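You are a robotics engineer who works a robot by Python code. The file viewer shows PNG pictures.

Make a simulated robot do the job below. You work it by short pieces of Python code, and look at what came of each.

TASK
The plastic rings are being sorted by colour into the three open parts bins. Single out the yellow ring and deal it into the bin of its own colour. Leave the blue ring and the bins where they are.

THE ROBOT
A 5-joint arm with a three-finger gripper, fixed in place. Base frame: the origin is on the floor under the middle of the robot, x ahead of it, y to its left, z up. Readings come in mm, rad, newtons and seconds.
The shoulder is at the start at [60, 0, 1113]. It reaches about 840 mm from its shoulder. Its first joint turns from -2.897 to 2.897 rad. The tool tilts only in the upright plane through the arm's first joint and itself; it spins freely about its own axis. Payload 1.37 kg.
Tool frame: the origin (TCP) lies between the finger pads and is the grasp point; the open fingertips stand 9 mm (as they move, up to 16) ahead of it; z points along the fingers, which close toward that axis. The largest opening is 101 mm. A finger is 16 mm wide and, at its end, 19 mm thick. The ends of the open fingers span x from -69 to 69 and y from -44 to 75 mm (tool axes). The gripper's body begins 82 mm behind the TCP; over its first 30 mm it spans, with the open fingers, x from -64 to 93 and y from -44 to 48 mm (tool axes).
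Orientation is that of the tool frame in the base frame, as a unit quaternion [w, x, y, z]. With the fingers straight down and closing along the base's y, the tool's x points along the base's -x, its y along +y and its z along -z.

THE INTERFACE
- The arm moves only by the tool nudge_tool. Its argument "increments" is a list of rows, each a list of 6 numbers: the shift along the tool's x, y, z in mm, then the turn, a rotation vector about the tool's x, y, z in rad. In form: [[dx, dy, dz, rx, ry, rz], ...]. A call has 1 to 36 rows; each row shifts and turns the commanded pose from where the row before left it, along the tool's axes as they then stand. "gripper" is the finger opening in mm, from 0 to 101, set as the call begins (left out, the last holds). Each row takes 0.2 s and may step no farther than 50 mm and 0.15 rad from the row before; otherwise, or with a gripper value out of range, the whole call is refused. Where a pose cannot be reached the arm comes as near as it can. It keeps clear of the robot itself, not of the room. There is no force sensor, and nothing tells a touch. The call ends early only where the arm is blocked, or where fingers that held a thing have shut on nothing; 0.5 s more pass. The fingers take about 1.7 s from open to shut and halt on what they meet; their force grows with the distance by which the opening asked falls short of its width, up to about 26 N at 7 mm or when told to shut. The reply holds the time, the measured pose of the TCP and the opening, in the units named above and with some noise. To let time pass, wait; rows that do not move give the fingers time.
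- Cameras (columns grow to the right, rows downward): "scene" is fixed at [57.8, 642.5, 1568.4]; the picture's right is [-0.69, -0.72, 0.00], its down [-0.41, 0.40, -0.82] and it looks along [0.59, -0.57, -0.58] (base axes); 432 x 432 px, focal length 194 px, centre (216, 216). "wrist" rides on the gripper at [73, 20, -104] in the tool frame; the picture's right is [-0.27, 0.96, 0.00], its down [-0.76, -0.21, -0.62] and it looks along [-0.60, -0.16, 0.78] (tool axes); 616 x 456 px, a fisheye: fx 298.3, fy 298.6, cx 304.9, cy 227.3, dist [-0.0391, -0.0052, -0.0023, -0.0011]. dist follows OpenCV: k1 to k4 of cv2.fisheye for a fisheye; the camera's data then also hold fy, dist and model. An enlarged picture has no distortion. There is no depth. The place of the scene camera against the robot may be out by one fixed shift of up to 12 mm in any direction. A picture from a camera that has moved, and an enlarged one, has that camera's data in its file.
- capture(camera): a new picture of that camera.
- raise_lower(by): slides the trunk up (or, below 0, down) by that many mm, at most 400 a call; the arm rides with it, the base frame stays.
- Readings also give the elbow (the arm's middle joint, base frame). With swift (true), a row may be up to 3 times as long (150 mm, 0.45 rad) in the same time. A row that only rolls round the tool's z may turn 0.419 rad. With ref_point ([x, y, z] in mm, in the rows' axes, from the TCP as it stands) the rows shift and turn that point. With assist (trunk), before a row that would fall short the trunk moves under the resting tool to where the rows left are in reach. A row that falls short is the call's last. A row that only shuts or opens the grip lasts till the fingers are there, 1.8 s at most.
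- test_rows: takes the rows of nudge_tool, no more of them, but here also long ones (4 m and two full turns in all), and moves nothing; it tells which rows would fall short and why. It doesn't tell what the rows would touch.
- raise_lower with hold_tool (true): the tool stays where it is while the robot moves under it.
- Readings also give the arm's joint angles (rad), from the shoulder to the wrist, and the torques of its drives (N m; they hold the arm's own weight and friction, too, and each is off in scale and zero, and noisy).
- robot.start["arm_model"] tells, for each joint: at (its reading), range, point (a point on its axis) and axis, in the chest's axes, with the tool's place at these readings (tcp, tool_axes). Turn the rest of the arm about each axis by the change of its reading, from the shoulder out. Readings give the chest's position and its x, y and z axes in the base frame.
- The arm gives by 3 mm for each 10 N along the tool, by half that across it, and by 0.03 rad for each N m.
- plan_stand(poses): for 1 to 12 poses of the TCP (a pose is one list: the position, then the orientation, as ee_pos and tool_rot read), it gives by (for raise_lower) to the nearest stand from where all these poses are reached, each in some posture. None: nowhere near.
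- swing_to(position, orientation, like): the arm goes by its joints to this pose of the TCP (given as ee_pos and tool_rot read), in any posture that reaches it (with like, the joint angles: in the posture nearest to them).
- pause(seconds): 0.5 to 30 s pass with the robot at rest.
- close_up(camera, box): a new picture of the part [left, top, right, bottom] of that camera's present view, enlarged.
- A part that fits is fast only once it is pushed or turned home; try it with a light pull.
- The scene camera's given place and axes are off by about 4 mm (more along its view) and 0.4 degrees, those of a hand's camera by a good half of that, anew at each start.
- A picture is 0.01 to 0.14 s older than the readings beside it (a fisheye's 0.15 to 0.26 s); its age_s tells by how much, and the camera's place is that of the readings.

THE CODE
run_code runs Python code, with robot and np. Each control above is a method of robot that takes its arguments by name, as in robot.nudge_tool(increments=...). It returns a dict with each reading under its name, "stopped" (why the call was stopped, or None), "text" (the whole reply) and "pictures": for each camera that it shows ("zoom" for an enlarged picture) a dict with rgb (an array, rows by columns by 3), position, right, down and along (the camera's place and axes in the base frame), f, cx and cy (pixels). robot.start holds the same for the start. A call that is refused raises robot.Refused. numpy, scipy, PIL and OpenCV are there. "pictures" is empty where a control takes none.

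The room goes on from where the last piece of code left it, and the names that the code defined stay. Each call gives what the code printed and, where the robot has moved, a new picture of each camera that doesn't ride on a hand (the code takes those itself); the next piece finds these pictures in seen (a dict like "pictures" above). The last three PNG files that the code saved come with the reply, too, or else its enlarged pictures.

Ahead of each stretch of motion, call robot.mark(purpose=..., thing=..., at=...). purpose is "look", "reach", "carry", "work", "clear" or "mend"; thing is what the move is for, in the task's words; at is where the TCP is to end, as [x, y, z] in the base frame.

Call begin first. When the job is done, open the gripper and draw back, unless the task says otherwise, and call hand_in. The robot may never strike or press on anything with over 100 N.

Request:
begin()

```text
The code runs in /workdir/runs/start0.
clock: 0.0
ee_pos: [265.4, -244.9, 1094.5]
tool_rot: [0.0, 0.0, 1.0, 0.0]
opening: 98.0
joint angles: [0.871, 0.134, 0.0, 2.005, 0.0, 1.002, -0.871]
joint torques: [0.42, -8.11, -0.49, -5.07, 0.06, 0.12, 0.0]
elbow: [110.1, -61.4, 1443.5]
trunk travel left (down, up): [-512.0, 78.0]
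chest position: [-0.1, -0.3, 1112.4]
chest axes: [[1.0, -0.0002, 0.0006], [0.0002, 1.0, -0.0001], [-0.0006, 0.0001, 1.0]]
at 0 s; pictures: scene
```

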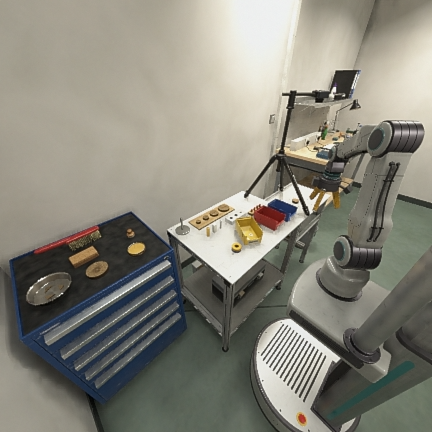

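```python
print(robot.start.keys())
print(robot.start['arm_model'])
from PIL import Image
def save(p,name,scale=1):
    im=Image.fromarray(np.asarray(p['rgb']).astype(np.uint8))
    if scale!=1: im=im.resize((im.width*scale,im.height*scale),Image.LANCZOS)
    im.save(name)
r=robot.close_up(camera='scene',box=[160,160,330,330]); z1=r['pictures']['zoom']; save(z1,'z1.png',2)
print({k:v for k,v in z1.items() if k!='rgb'}, z1['rgb'].shape)
r=robot.close_up(camera='scene',box=[210,195,282,267]); z2=r['pictures']['zoom']; save(z2,'z2.png',2)
r=robot.capture(camera='wrist'); w0=r['pictures']['wrist']; save(w0,'w0.png',2)
print({k:v for k,v in w0.items() if k!='rgb'})
```

```text
dict_keys(['stopped', 'text', 'clock', 'ee_pos', 'tool_rot', 'opening', 'joint angles', 'joint torques', 'elbow', 'trunk travel left (down, up)', 'chest position', 'chest axes', 'pictures', 'arm_model'])
{'at': [0.87179, 0.13404, 0.0, 2.00626, 0.0, 1.0013, -0.87144], 'range': [[-2.86234, 2.86234], [-1.46608, 2.05949], [0.0, 0.0], [0.03491, 2.56563], [0.0, 0.0], [-2.00713, 2.00713], [-3.00197, 3.00197]], 'point': [[60.6, -0.1, -156.3], [60.7, -0.2, 0.0], [69.5, -10.5, 100.5], [112.3, -61.3, 330.0], [170.1, -130.1, 314.1], [267.0, -245.5, 217.5], [267.0, -245.4, 147.5]], 'axis': [[-0.0006, 0.0001, -1.0], [0.7655, 0.6435, -0.0004], [0.0, 0.0, 0.0], [0.7655, 0.6435, -0.0004], [0.0, 0.0, 0.0], [0.7655, 0.6435, -0.0004], [-0.0006, 0.0001, -1.0]], 'slides': [False, False, False, False, False, False, False], 'tcp': [266.9, -245.4, -17.4], 'tool_axes': [[-1.0, 0.0002, 0.0006], [0.0002, 1.0, 0.0001], [-0.0006, 0.0001, -1.0]]}
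{'position': array([  57.8,  642.5, 1568.4]), 'right': array([-0.6941, -0.7199,  0.    ]), 'down': array([-0.4144,  0.3996, -0.8177]), 'along': array([ 0.5886, -0.5676, -0.5757]), 'f': 493.6, 'cx': 142.3, 'cy': 142.3, 'age_s': 0.068} (432, 432, 3)
{'position': array([ 193.1, -224.6, 1199.1]), 'right': array([2.665e-01, 9.639e-01, 5.000e-04]), 'down': array([ 0.7548, -0.209 ,  0.6217]), 'along': array([ 0.5993, -0.1653, -0.7832]), 'f': 298.3, 'cx': 304.9, 'cy': 227.3, 'fy': 298.6, 'dist': array([-0.0391, -0.0052, -0.0023, -0.0011]), 'model': 'fisheye', 'age_s': 0.229}
at 0 s; pictures: z1.png, z2.png, w0.png
```

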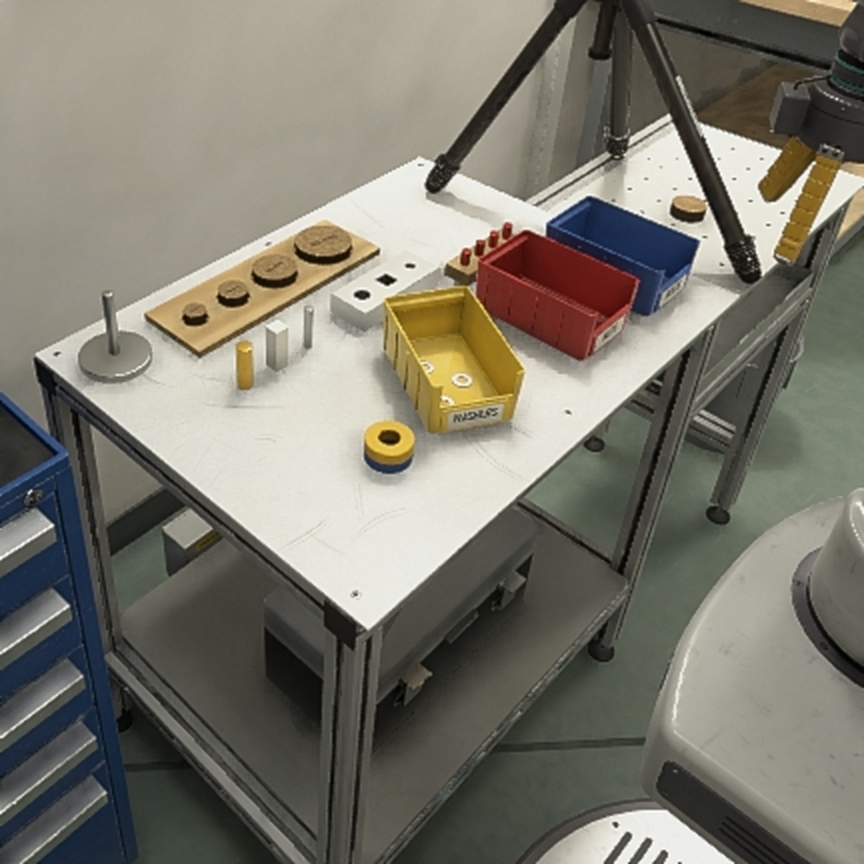

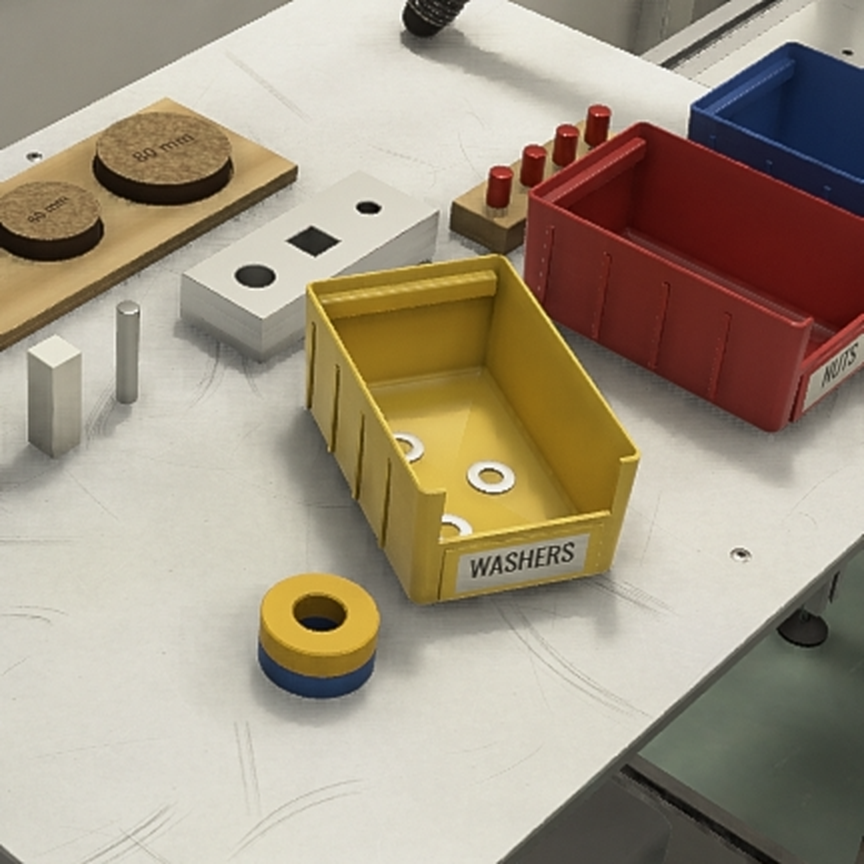

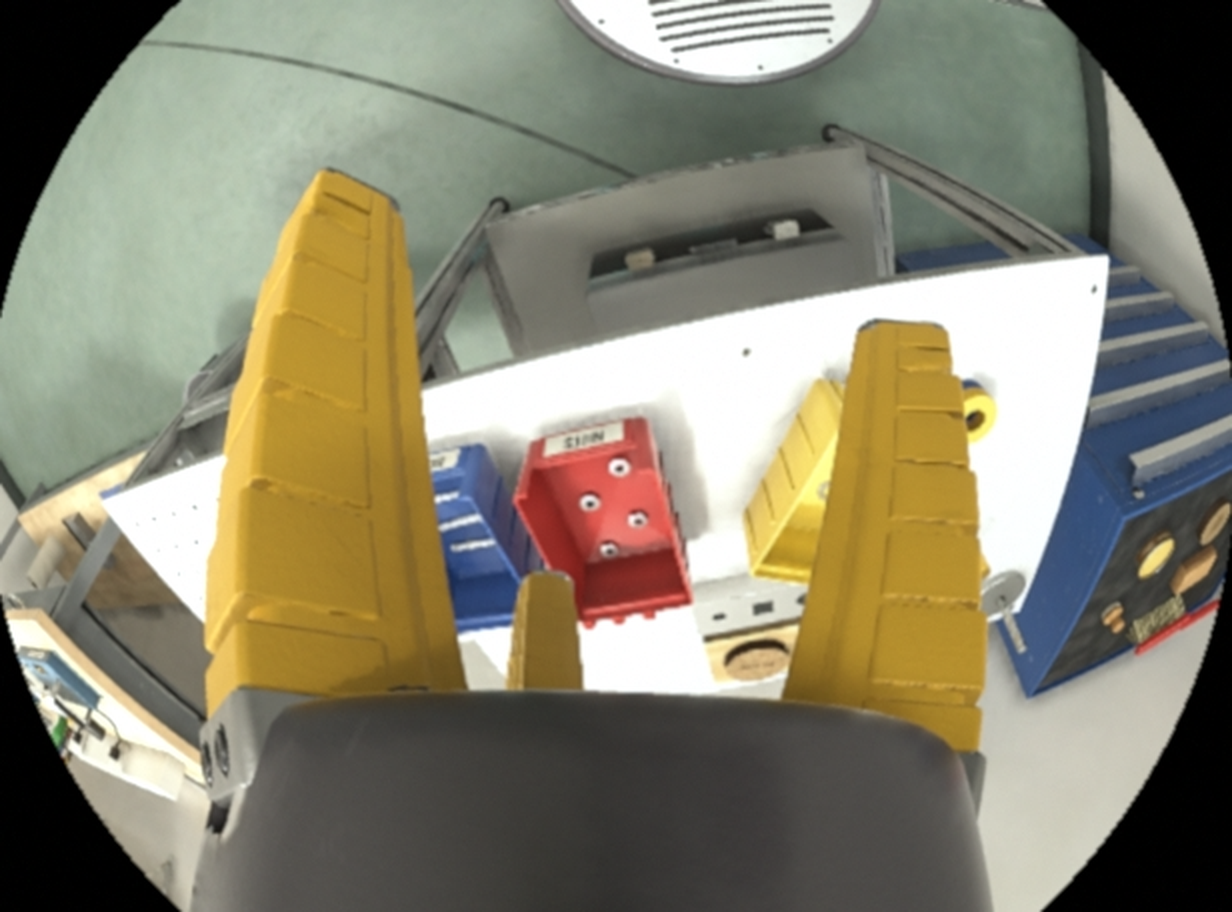

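```python
r=robot.close_up(camera='scene',box=[222,234,252,264]); z3=r['pictures']['zoom']; save(z3,'z3.png',2)
r=robot.close_up(camera='wrist',box=[440,160,540,260]); z4=r['pictures']['zoom']; save(z4,'z4.png',2)
r=robot.close_up(camera='wrist',box=[350,110,570,330]); z5=r['pictures']['zoom']; save(z5,'z5.png',2)
for z in (z3,z4,z5): print({k:v for k,v in z.items() if k!='rgb'}, z['rgb'].shape)
```

```text
{'position': array([  57.8,  642.5, 1568.4]), 'right': array([-0.6941, -0.7199,  0.    ]), 'down': array([-0.4144,  0.3996, -0.8177]), 'along': array([ 0.5886, -0.5676, -0.5757]), 'f': 2796.9, 'cx': -86.4, 'cy': -259.2, 'age_s': 0.068} (432, 432, 3)
{'position': array([ 193.1, -224.6, 1199.1]), 'right': array([2.665e-01, 9.639e-01, 5.000e-04]), 'down': array([ 0.7548, -0.209 ,  0.6217]), 'along': array([ 0.5993, -0.1653, -0.7832]), 'f': 1035.5, 'cx': -510.0, 'cy': 392.5, 'age_s': 0.229} (616, 616, 3)
{'position': array([ 193.1, -224.6, 1199.1]), 'right': array([2.665e-01, 9.639e-01, 5.000e-04]), 'down': array([ 0.7548, -0.209 ,  0.6217]), 'along': array([ 0.5993, -0.1653, -0.7832]), 'f': 456.9, 'cx': -69.8, 'cy': 330.7, 'age_s': 0.229} (616, 616, 3)
at 0 s; pictures: z3.png, z4.png, z5.png
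```

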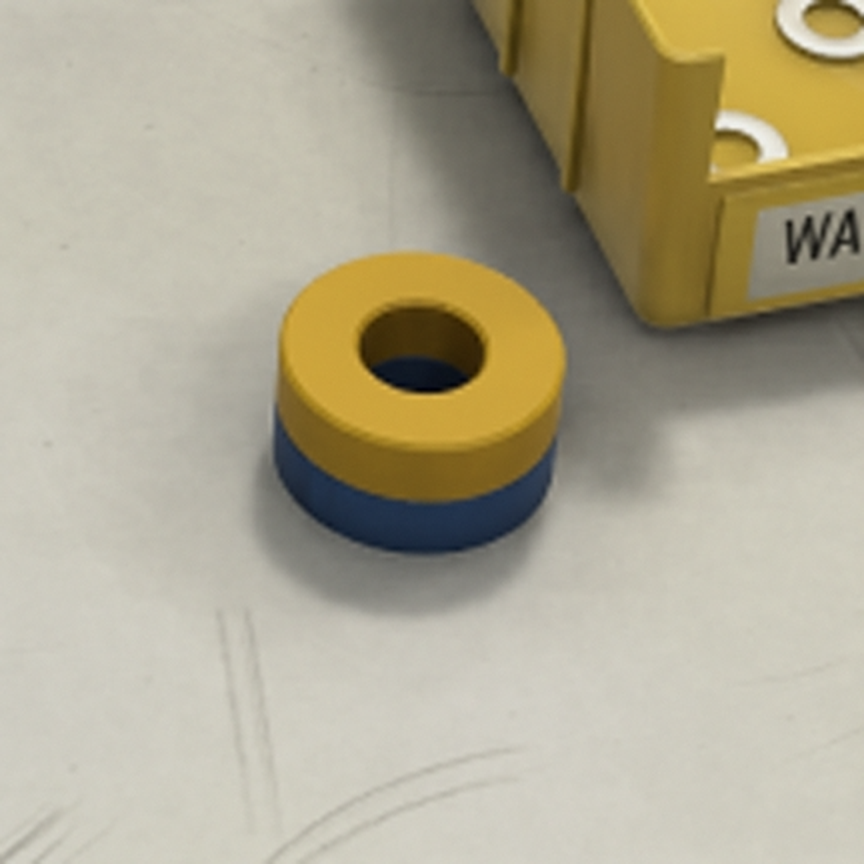

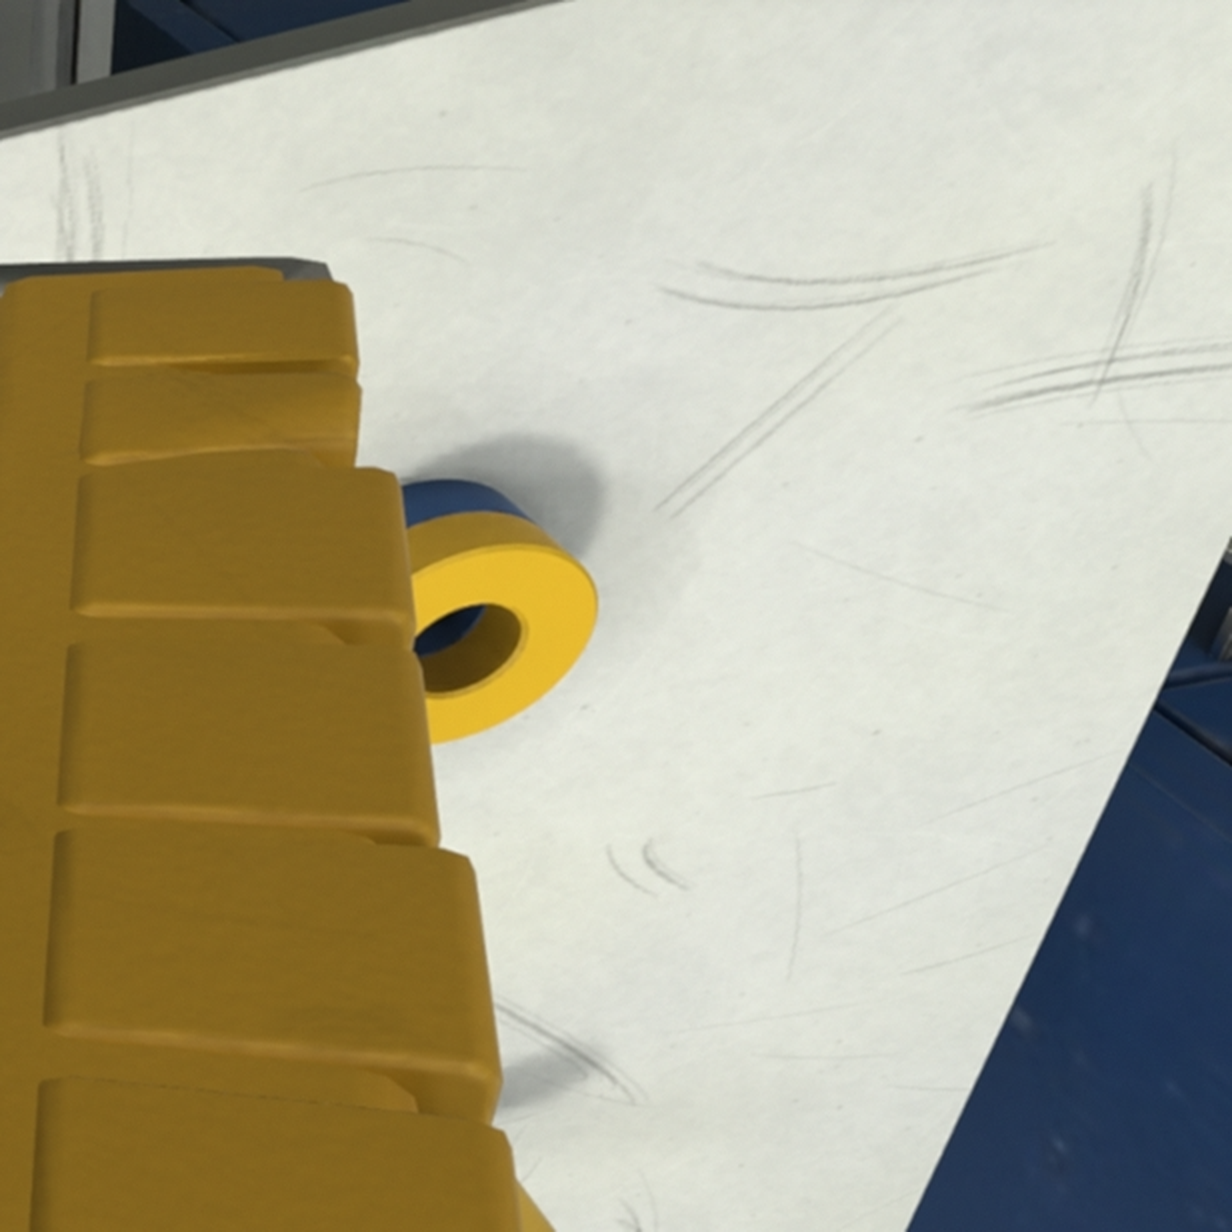

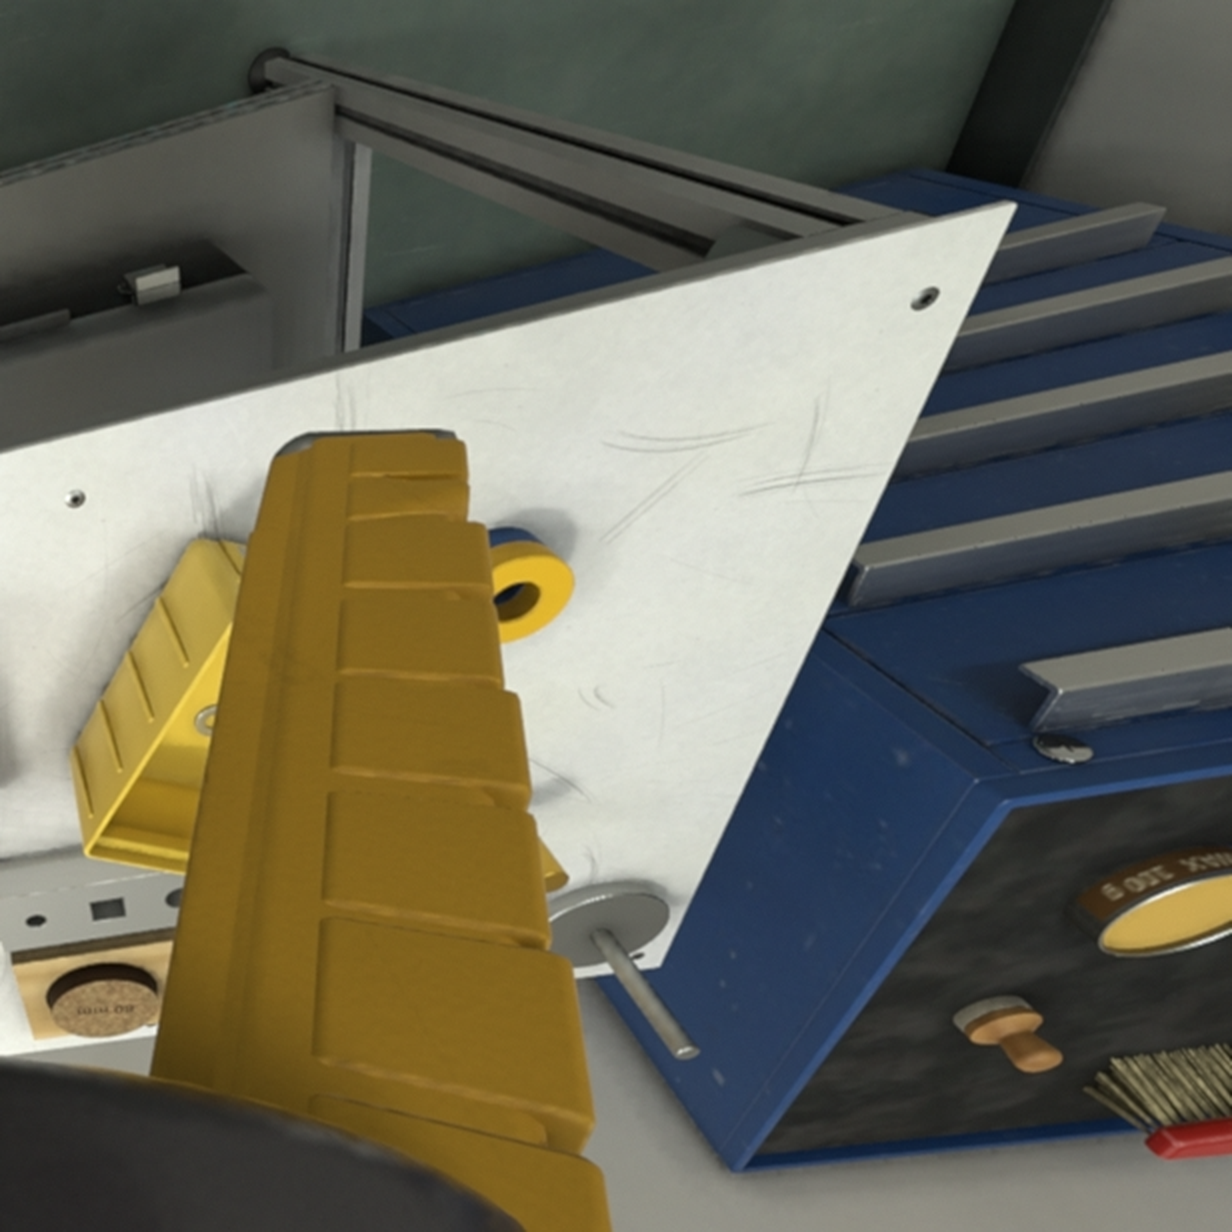

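```python
def ray(p,u,v,s=2):
    u=u/s;v=v/s
    d=np.array(p['along'])+np.array(p['right'])*(u-p['cx'])/p['f']+np.array(p['down'])*(v-p['cy'])/p['f']
    return np.array(p['position'],float),d/np.linalg.norm(d)
def tri(*rays):
    A=np.zeros((3,3));b=np.zeros(3)
    for o,d in rays:
        M=np.eye(3)-np.outer(d,d);A+=M;b+=M@o
    x=np.linalg.solve(A,b)
    return x.round(1),[round(float(np.linalg.norm(np.cross(x-o,d))),1) for o,d in rays]
def onz(r,z):
    o,d=r;return o+d*(z-o[2])/d[2]
def proj(p,X,s=2):
    d=np.asarray(X)-p['position']
    a=d@p['along']
    return np.stack([(p['cx']+p['f']*(d@p['right'])/a)*s,(p['cy']+p['f']*(d@p['down'])/a)*s],-1)
print('ring top',tri(ray(z3,423,347),ray(z4,465,647)))
print('screw mid',tri(ray(z2,741,554),ray(z5,75,498)))
print('screw corner',tri(ray(z1,355,595),ray(z5,925,298)))
print('table corner',tri(ray(z1,364,630),ray(z5,1017,204)))
print('bin back right top',tri(ray(z2,503,255),ray(z5,87,855)))
print('sq hole',tri(ray(z2,314,241),ray(z5,108,908)))
print('rod top',tri(ray(z1,108,292),ray(z5,687,1052)))
print('80mm',tri(ray(z2,163,149),ray(z5,104,1007)))
```

```text
ring top (array([535.3,  23.6, 820.8]), [1.9, 1.9])
screw mid (array([ 437.3, -179.7,  790.9]), [3.1, 3.1])
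screw corner (array([435.1, 185. , 794.7]), [2.3, 2.3])
table corner (array([403.5, 206.5, 793.5]), [2.8, 2.8])
bin back right top (array([ 616.9, -209.7,  865.7]), [0.8, 0.8])
sq hole (array([ 735.8, -200.4,  819. ]), [1.2, 1.2])
rod top (array([878.1, 138.7, 895.2]), [0.6, 0.6])
80mm (array([ 869.1, -215.9,  812.4]), [0.8, 0.8])
at 0 s; pictures: none, as the robot has not moved
```

```python
for n,(u,v) in dict(l=(280,350),r=(566,358),t=(420,251),b=(425,446),hl=(358,347),hr=(488,350)).items():
    print(n,onz(ray(z3,u,v),821).round(1))
pf=onz(ray(z3,425,446),821)
for dz in (0,12,13,14,15,16,26,28,30,32): print(dz,proj(z3,pf-[0,0,dz]).round(1))
print('bin top')
for n,(u,v) in dict(bl=(307,283),br=(503,255),fr=(638,455),fl=(420,492)).items():
    print(n,onz(ray(z2,u,v),866).round(1))
print('bin bottom')
for n,(u,v) in dict(bl=(307,405),fr=(612,573),fl=(415,604)).items():
    print(n,onz(ray(z2,u,v),792).round(1))
for n,(u,v) in dict(w1=(491,477),w2=(400,447),w3=(447,528)).items():
    print(n,onz(ray(z2,u,v),796).round(1))
for n,(u,v) in dict(peg=(245,385),peg2=(277,367),peg3=(308,345)).items():
    print(n,onz(ray(z1,u,v),792).round(1))
r=robot.close_up(camera='scene',box=[295,140,375,220]); z6=r['pictures']['zoom']; save(z6,'z6.png',2)
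r=robot.close_up(camera='wrist',box=[100,50,510,400]); z7=r['pictures']['zoom']; save(z7,'z7.png',2)
print({k:v for k,v in z7.items() if k!='rgb'}, z7['rgb'].shape)
```

```text
l [555.7  42.7 821. ]
r [516.6   5.3 821. ]
t [555.3   2.9 821. ]
b [519.8  42.2 821. ]
hl [545.9  31.5 821. ]
hr [528.2  14.3 821. ]
0 [425.3 446.1]
12 [421.4 492. ]
13 [421.1 495.8]
14 [420.7 499.6]
15 [420.4 503.4]
16 [420.1 507.2]
26 [416.9 544.8]
28 [416.2 552.3]
30 [415.6 559.8]
32 [414.9 567.2]
bin top
bl [ 672.2 -117.7  866. ]
br [ 617.7 -210.2  866. ]
fr [ 474.7 -125.8  866. ]
fl [528.6 -32.3 866. ]
bin bottom
bl [ 664.  -114.9  792. ]
fr [ 476.  -123.8  792. ]
fl [528.5 -38.4 792. ]
w1 [ 557.9 -134.4  796. ]
w2 [ 604.9 -119.5  796. ]
w3 [549.2 -88.1 796. ]
peg [734.6  55.6 792. ]
peg2 [732.2   5.1 792. ]
peg3 [736.3 -52.6 792. ]
{'position': array([ 193.1, -224.6, 1199.1]), 'right': array([2.665e-01, 9.639e-01, 5.000e-04]), 'down': array([ 0.7548, -0.209 ,  0.6217]), 'along': array([ 0.5993, -0.1653, -0.7832]), 'f': 292.5, 'cx': 307.6, 'cy': 313.0, 'age_s': 0.229} (616, 616, 3)
at 0 s; pictures: z6.png, z7.png
```

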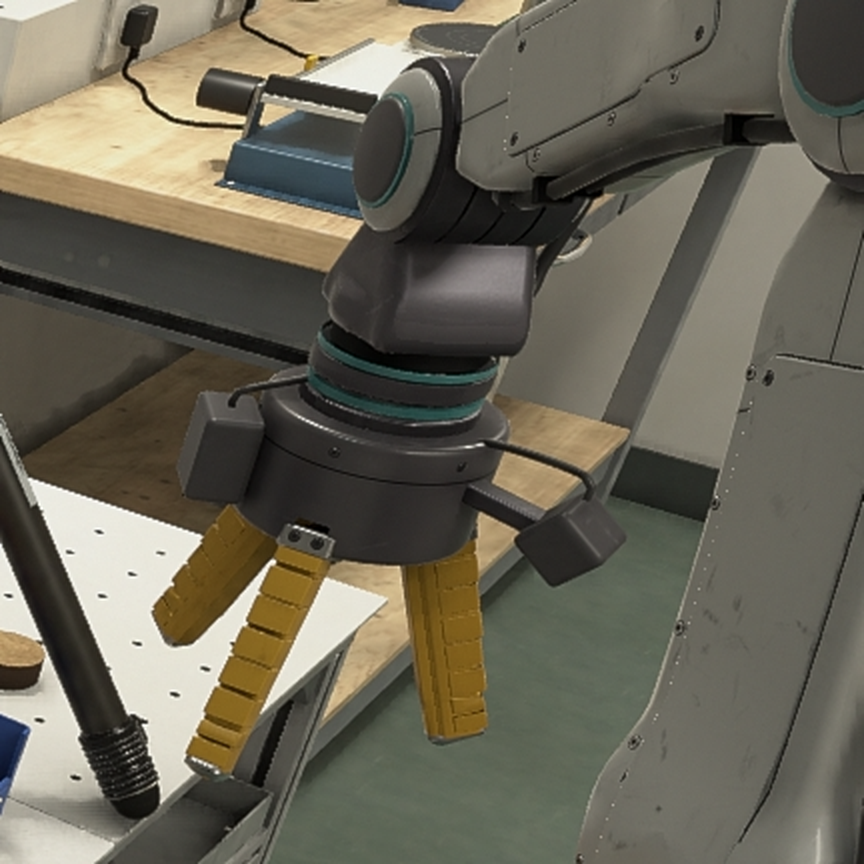

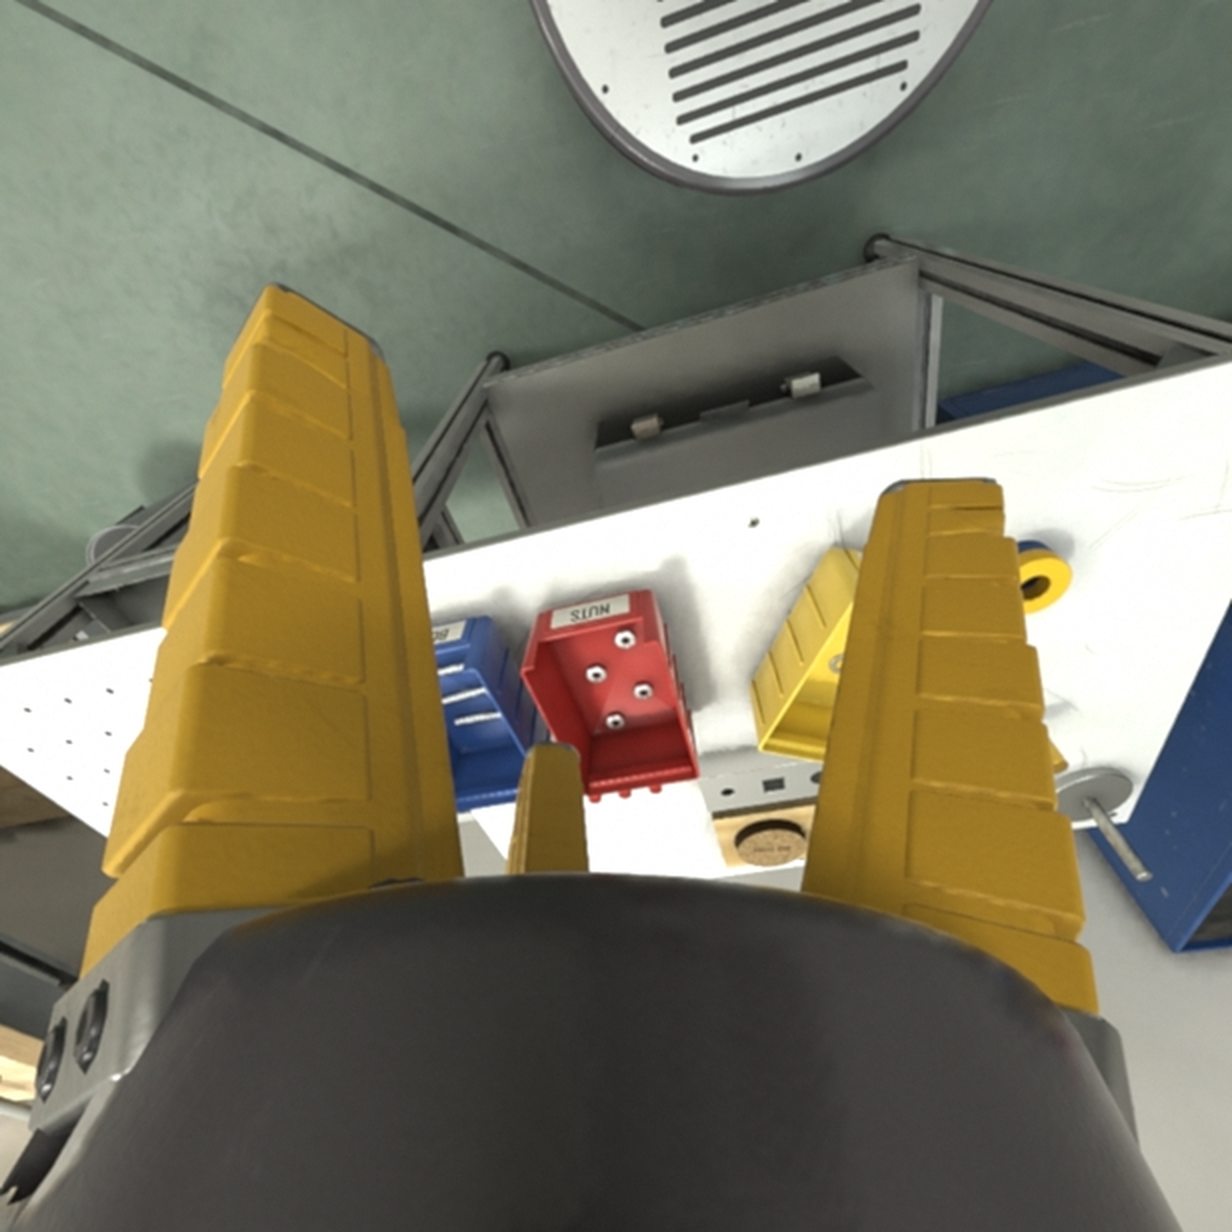

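```python
from scipy.spatial.transform import Rotation as Rot
def Rq(q): return Rot.from_quat([q[1],q[2],q[3],q[0]]).as_matrix()
R0=np.diag([-1.,1,-1])
def Ryaw(deg): return Rot.from_euler('z',deg,degrees=True).as_matrix()@R0
cmd=dict(p=np.array(robot.start['ee_pos'],float),yaw=0.)
def rows_for(pts,yaws):
    p=cmd['p'].copy();y=cmd['yaw'];rows=[]
    for q,w in zip(pts,yaws):
        R=Ryaw(y);d=R.T@(q-p);rv=Rot.from_matrix(R.T@Ryaw(w)).as_rotvec()
        rows.append([float(x) for x in (*d,*rv)]);p=q;y=w
    return rows
def ease(n):
    t=np.arange(1,n+1)/n;return (1-np.cos(np.pi*t))/2
def line(p,yaw,n):
    s=ease(n);p=np.array(p,float)
    return [cmd['p']+(p-cmd['p'])*k for k in s],[cmd['yaw']+(yaw-cmd['yaw'])*k for k in s]
def go(pts,yaws,**kw):
    r=robot.nudge_tool(increments=rows_for(pts,yaws),**kw)
    cmd['p']=np.array(pts[-1]);cmd['yaw']=yaws[-1]
    print(r['text']);return r
P,Y=line([536,23,875],-10,14)
t=robot.test_rows(increments=rows_for(P+[np.array([536,23,824.]),np.array([536,23,900.]),np.array([570,-125,900.]),np.array([570,-125,812.])],Y+[-10,-10,-30,-30]));print(t['text'])
print(np.linalg.norm(np.array(rows_for(P,Y))[:,:3],axis=1).max())
```

```text
every row is in reach
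48.90084473142166
at 0 s; pictures: scene
```

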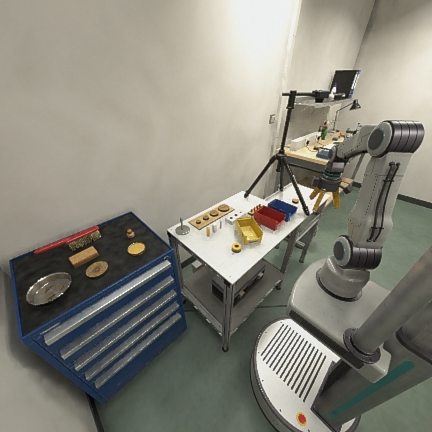

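```python
from math import comb
def bez(ctrl,yaw,n):
    C=np.array([cmd['p']]+[np.array(c,float) for c in ctrl]);m=len(C)-1
    t=np.linspace(0,1,400)
    B=sum(comb(m,i)*((1-t)**(m-i)*t**i)[:,None]*C[i] for i in range(m+1))
    L=np.r_[0,np.cumsum(np.linalg.norm(np.diff(B,axis=0),axis=1))]
    s=ease(n)
    return [np.array([np.interp(k*L[-1],L,B[:,j]) for j in range(3)]) for k in s],[cmd['yaw']+(yaw-cmd['yaw'])*k for k in s]
P,Y=bez([[450,-60,1030],[536,23,980],[536,23,865]],-10,16)
print(np.linalg.norm(np.array(rows_for(P,Y))[:,:3],axis=1).max())
robot.mark(purpose='reach',thing='yellow ring',at=[536,23,865])
r1=go(P,Y,gripper=68)
w1=robot.capture(camera='wrist')['pictures']['wrist']
a1=robot.close_up(camera='wrist',box=[130,50,480,400])['pictures']['zoom']; save(a1,'a1.png',2)
s1=robot.close_up(camera='scene',box=[212,215,262,265])['pictures']['zoom']; save(s1,'s1.png',2)
save(w1,'w1.png',2)
```

```text
46.45328647219112
clock: 4.2
ee_pos: [537.3, 24.0, 866.1]
tool_rot: [-0.002, 0.087, 0.996, -0.001]
opening: 66.6
joint angles: [-0.047, 0.92, 0.0, 1.567, 0.0, 0.658, 0.223]
joint torques: [0.43, -16.35, -0.39, -4.09, 0.09, 0.11, 0.0]
elbow: [352.9, 12.1, 1286.4]
joints allow a turn about the tool's z of: [2.793, -3.142]
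trunk travel left (down, up): [-512.0, 78.0]
chest position: [0.9, 0.7, 1112.9]
chest axes: [[1.0, 0.0, -0.0003], [0.0, 1.0, -0.0008], [0.0003, 0.0008, 1.0]]
at 4 s; pictures: scene, a1.png, s1.png, w1.png
```

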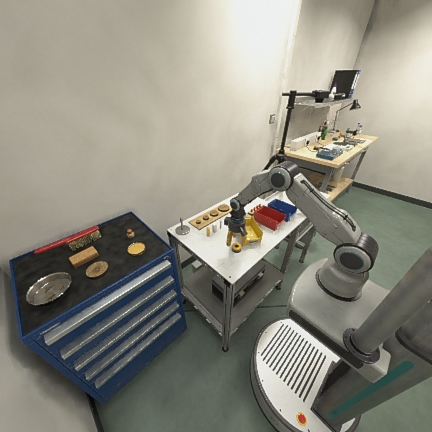

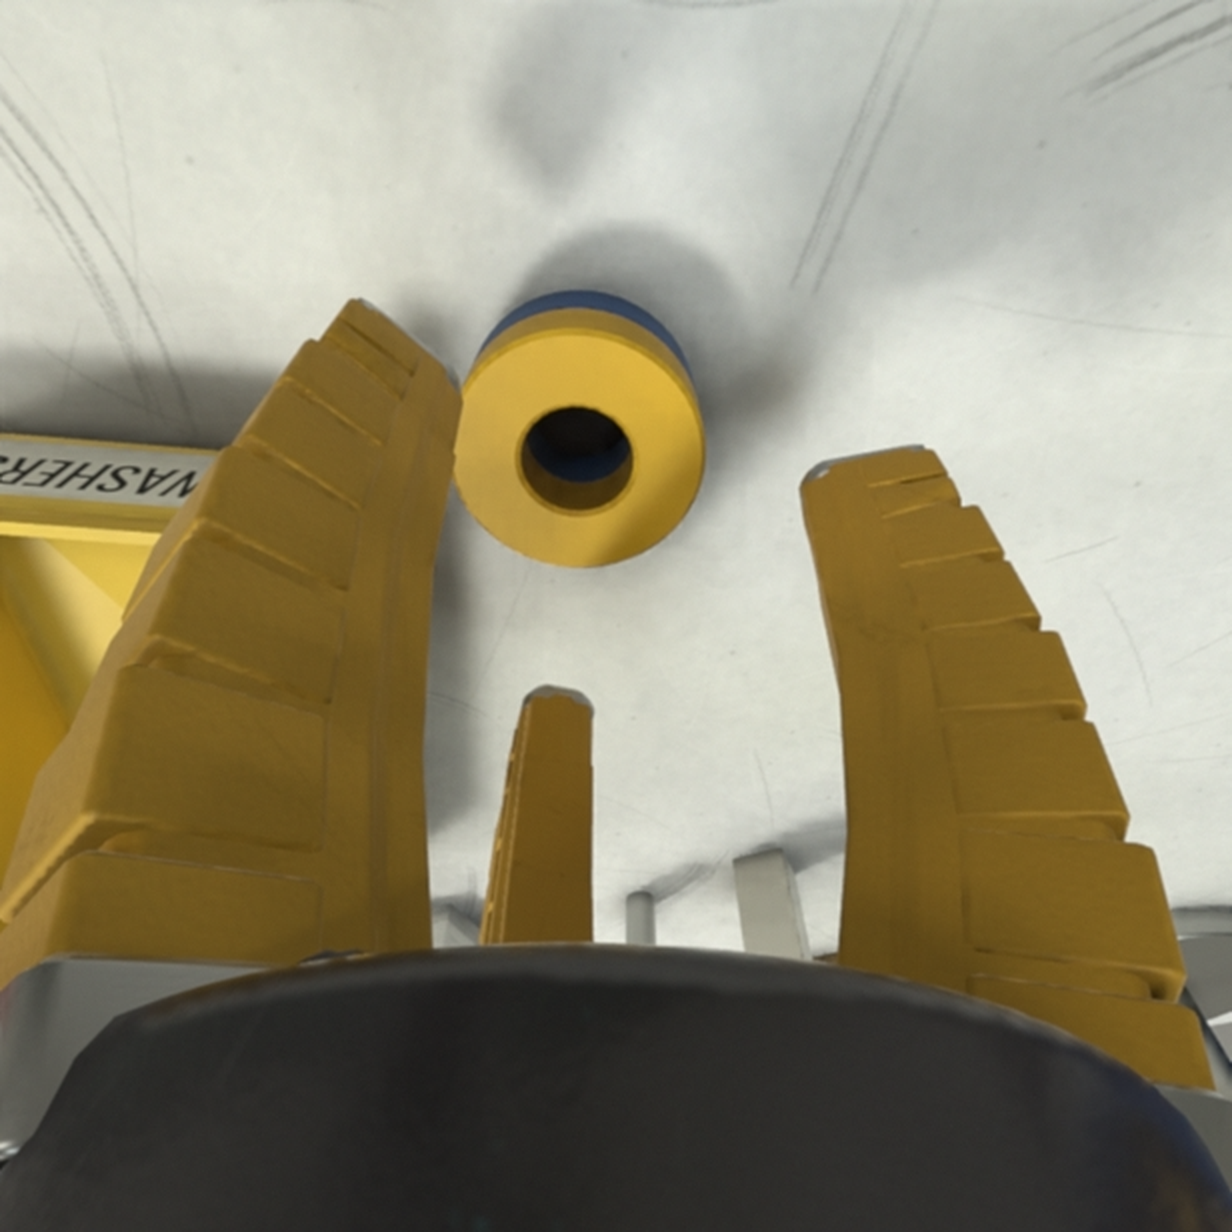

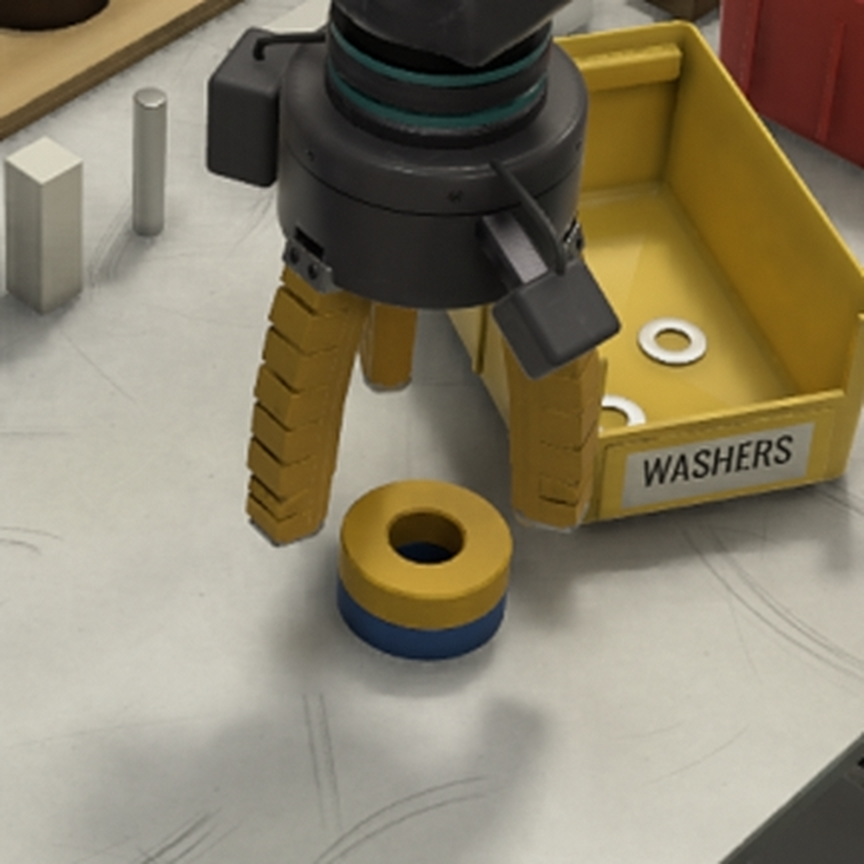

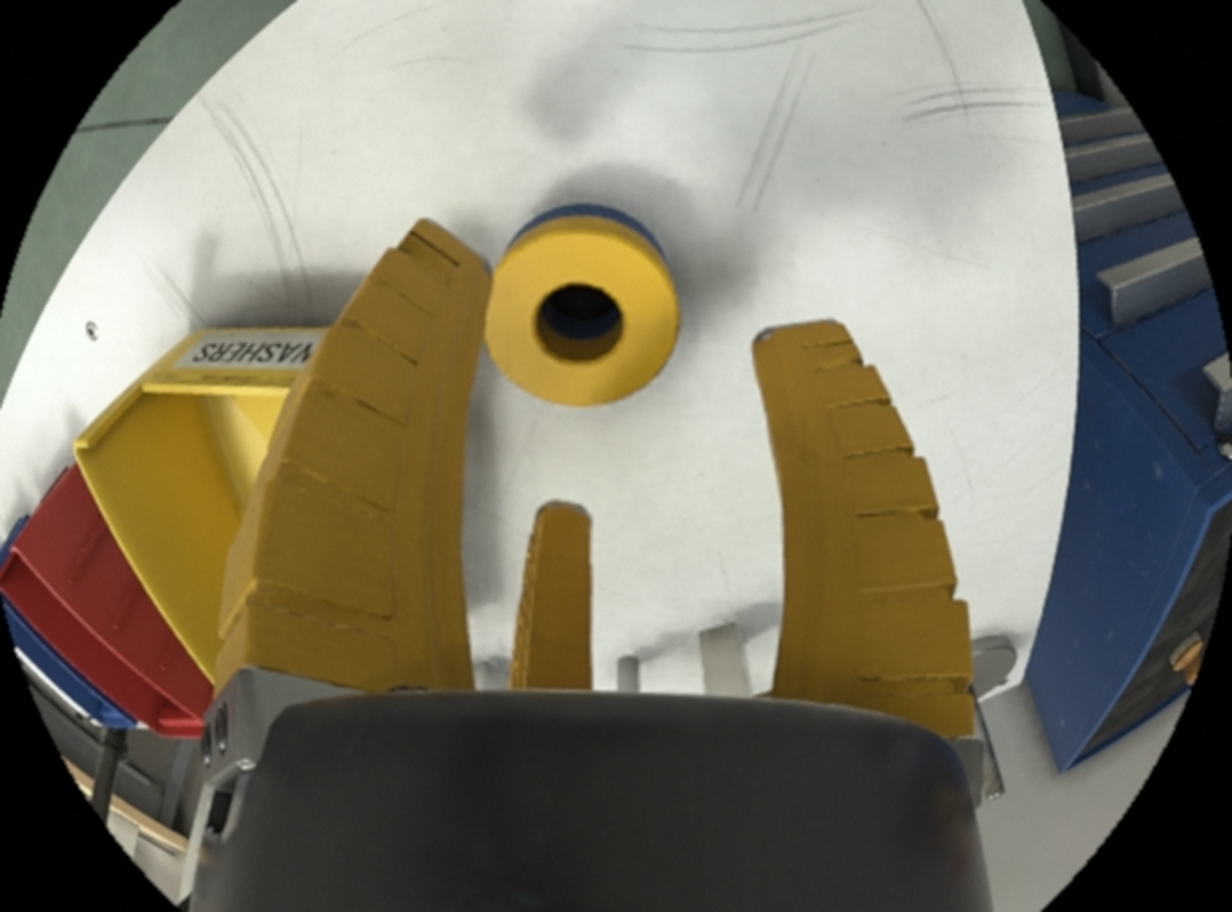

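```python
a2=robot.close_up(camera='wrist',box=[195,80,435,320])['pictures']['zoom']; save(a2,'a2.png',2)
s2=robot.close_up(camera='scene',box=[224,232,248,256])['pictures']['zoom']; save(s2,'s2.png',2)
print(tri(ray(a1,576,460),ray(z4,465,647)))
print(tri(ray(a1,576,460),ray(z3,423,347)))
print('scratch',tri(ray(a1,795,285),ray(z4,656,513)),tri(ray(a1,795,285),ray(z3,247,609)))
print('scratch',tri(ray(a1,815,291),ray(z4,670,518)),tri(ray(a1,815,291),ray(z3,220,609)))
print('far finger',tri(ray(a1,556,686),ray(s1,389,391)))
print({k:v for k,v in a2.items() if k!='rgb'})
```

```text
(array([528.1,  19.3, 826.5]), [0.4, 0.4])
(array([536.8,  17.5, 815.5]), [3.9, 3.9])
scratch (array([523.9,  72.6, 799.3]), [0.3, 0.3]) (array([529.3,  74.7, 791.8]), [3.3, 3.3])
scratch (array([527. ,  76.3, 798.6]), [0.1, 0.1]) (array([532.6,  78.4, 791.7]), [3.5, 3.5])
far finger (array([587.2, -16.8, 823.8]), [2.0, 2.0])
{'position': array([470.2,  55.9, 969.9]), 'right': array([ 4.290e-01,  9.034e-01, -9.000e-04]), 'down': array([ 0.7113, -0.3372,  0.6167]), 'along': array([ 0.5568, -0.2651, -0.7872]), 'f': 642.6, 'cx': 277.9, 'cy': 386.8, 'age_s': 0.237}
at 4 s; pictures: a2.png, s2.png
```

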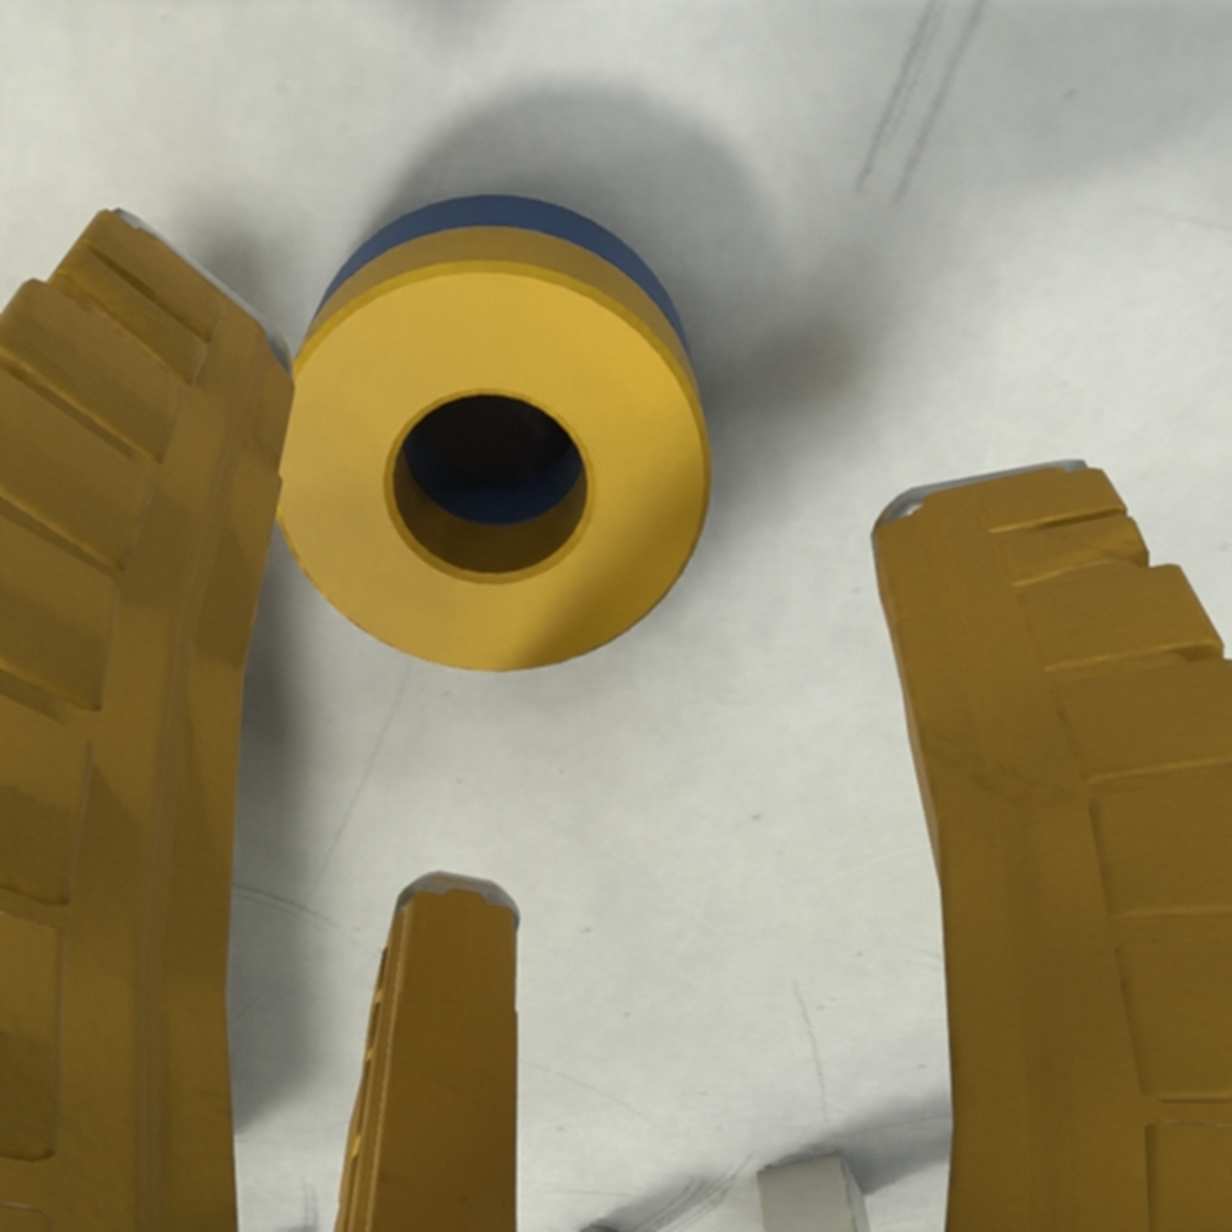

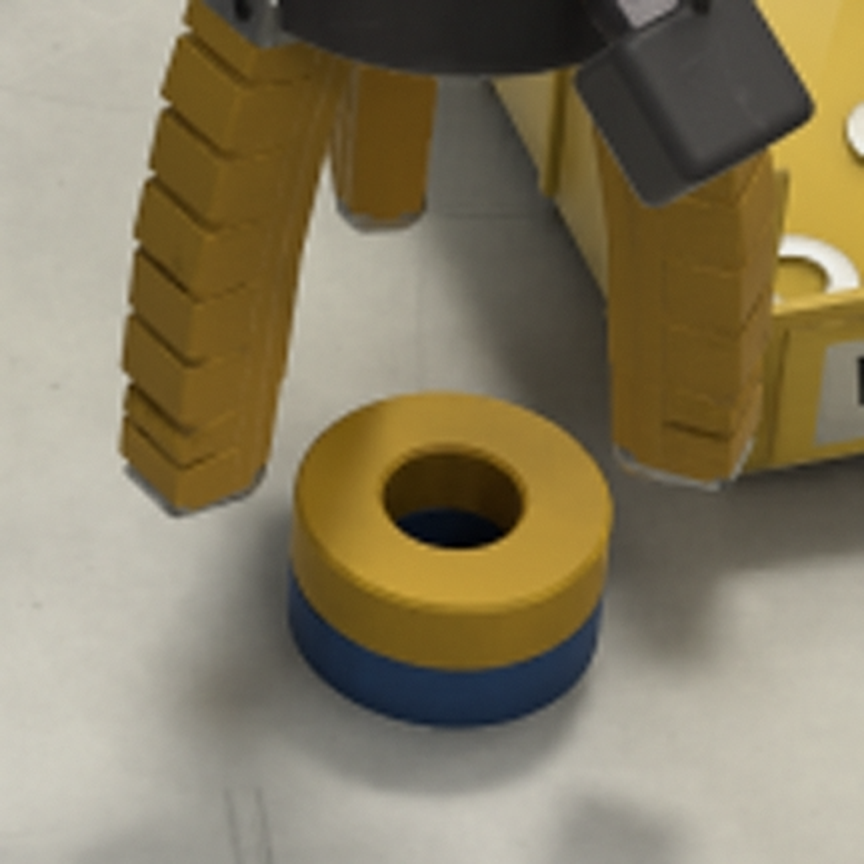

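```python
import cv2
from scipy.optimize import least_squares
def circ(c,r,n=90):
    t=np.linspace(0,2*np.pi,n,endpoint=False);return np.array(c)+np.stack([r*np.cos(t),r*np.sin(t),0*t],1)
def fitc(P):
    P=np.array(P)[:,:2];A=np.c_[2*P,np.ones(len(P))];s=np.linalg.lstsq(A,(P**2).sum(1),rcond=None)[0]
    r=np.sqrt(s[2]+s[0]**2+s[1]**2);return s[:2].round(2),round(r,2),np.std(np.linalg.norm(P-s[:2],axis=1)).round(2)
def edgepts(p,c,r,angs,rng=4):
    im=np.asarray(p['rgb']).astype(np.float32);S=(im[...,0]-im[...,2])
    from scipy.ndimage import map_coordinates
    out=[]
    for a in np.radians(angs):
        rr=np.linspace(r-rng,r+rng,81);X=np.array(c)+np.stack([rr*np.cos(a),rr*np.sin(a),0*rr],1)
        uv=proj(p,X,1);v=map_coordinates(im[...,2],[uv[:,1]-.5,uv[:,0]-.5],order=1)
        m=(v[:10].mean()+v[-10:].mean())/2;i=np.argmax(v>m);out.append(X[i])
    return out
for z in (821,824,826.5,829):
    c=onz(ray(a1,576,460),z);cs=onz(ray(z3,423,347),z);c4=onz(ray(z4,465,647),z)
    k=(969.9-z)/(969.9-826.5)
    print(z,'wrist',fitc(edgepts(a2,c,26.5*k,np.arange(-100,60,4))),'scene',fitc(edgepts(z3,cs,27,np.arange(-130,30,4))),'w0',fitc(edgepts(z4,c4,26.5,np.arange(0,120,4))))
```

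```text
821 wrist (array([532.27,  17.76]), np.float64(26.49), np.float64(0.71)) scene (array([536.7 ,  23.82]), np.float64(27.46), np.float64(0.17)) w0 (array([533.03,  22.41]), np.float64(27.1), np.float64(0.06))
824 wrist (array([531.03,  18.53]), np.float64(25.94), np.float64(0.71)) scene (array([534.78,  26.31]), np.float64(27.36), np.float64(0.17)) w0 (array([530.32,  20.46]), np.float64(26.87), np.float64(0.06))
826.5 wrist (array([530.03,  19.17]), np.float64(25.47), np.float64(0.71)) scene (array([533.18,  28.38]), np.float64(27.26), np.float64(0.17)) w0 (array([528.05,  18.75]), np.float64(26.78), np.float64(0.07))
829 wrist (array([529.  ,  19.81]), np.float64(25.02), np.float64(0.71)) scene (array([531.58,  30.46]), np.float64(27.17), np.float64(0.17)) w0 (array([525.79,  17.1 ]), np.float64(26.61), np.float64(0.05))
at 4 s; pictures: none, as the robot has not moved
```

```python
for z in (821,824,826.5,829):
    c=onz(ray(a1,576,460),z)
    k=(969.9-z)/(969.9-826.5)
    print(z,'wrist',fitc(edgepts(a2,c,26.5*k,np.arange(-88,48,3),2.5)))
z=826.5
cw=np.r_[fitc(edgepts(a2,onz(ray(a1,576,460),z),26.5,np.arange(-88,48,3),2.5))[0],z]
# overlay
def overlay(p,curves,name):
    im=cv2.resize(np.asarray(p['rgb']).astype(np.uint8),None,fx=2,fy=2,interpolation=cv2.INTER_CUBIC)
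    for C,col in curves:
        for u,v in proj(p,np.atleast_2d(C)): cv2.circle(im,(int(round(u)),int(round(v))),1,col,-1)
    Image.fromarray(im).save(name)
tcp=np.array(r1['ee_pos']);Rt=Rq(r1['tool_rot'])
def fing(r,dz):
    out=[]
    for a in (90,-30,210):
        e=np.array([np.cos(np.radians(a)),np.sin(np.radians(a)),0]);n=np.array([-e[1],e[0],0])
        for s in np.linspace(0,1,20):
            for q in (e*r+n*(16*s-8),e*(r+19)+n*(16*s-8),e*(r+19*s)+n*8,e*(r+19*s)-n*8): out.append(tcp+Rt@(q+[0,0,dz]))
    return np.array(out)
cur=[(circ(cw,27),(255,0,0)),(circ(cw-[0,0,14],27),(0,255,0)),(circ(cw-[0,0,28],27),(0,255,255)),(fing(34,15),(255,0,255))]
overlay(a2,cur,'o1.png');overlay(s2,cur,'o2.png')
```

```text
821 wrist (array([530.8 ,  17.92]), np.float64(27.64), np.float64(0.03))
824 wrist (array([529.58,  18.69]), np.float64(27.08), np.float64(0.03))
826.5 wrist (array([528.56,  19.33]), np.float64(26.62), np.float64(0.03))
829 wrist (array([527.55,  19.97]), np.float64(26.16), np.float64(0.03))
at 4 s; pictures: o1.png, o2.png
```

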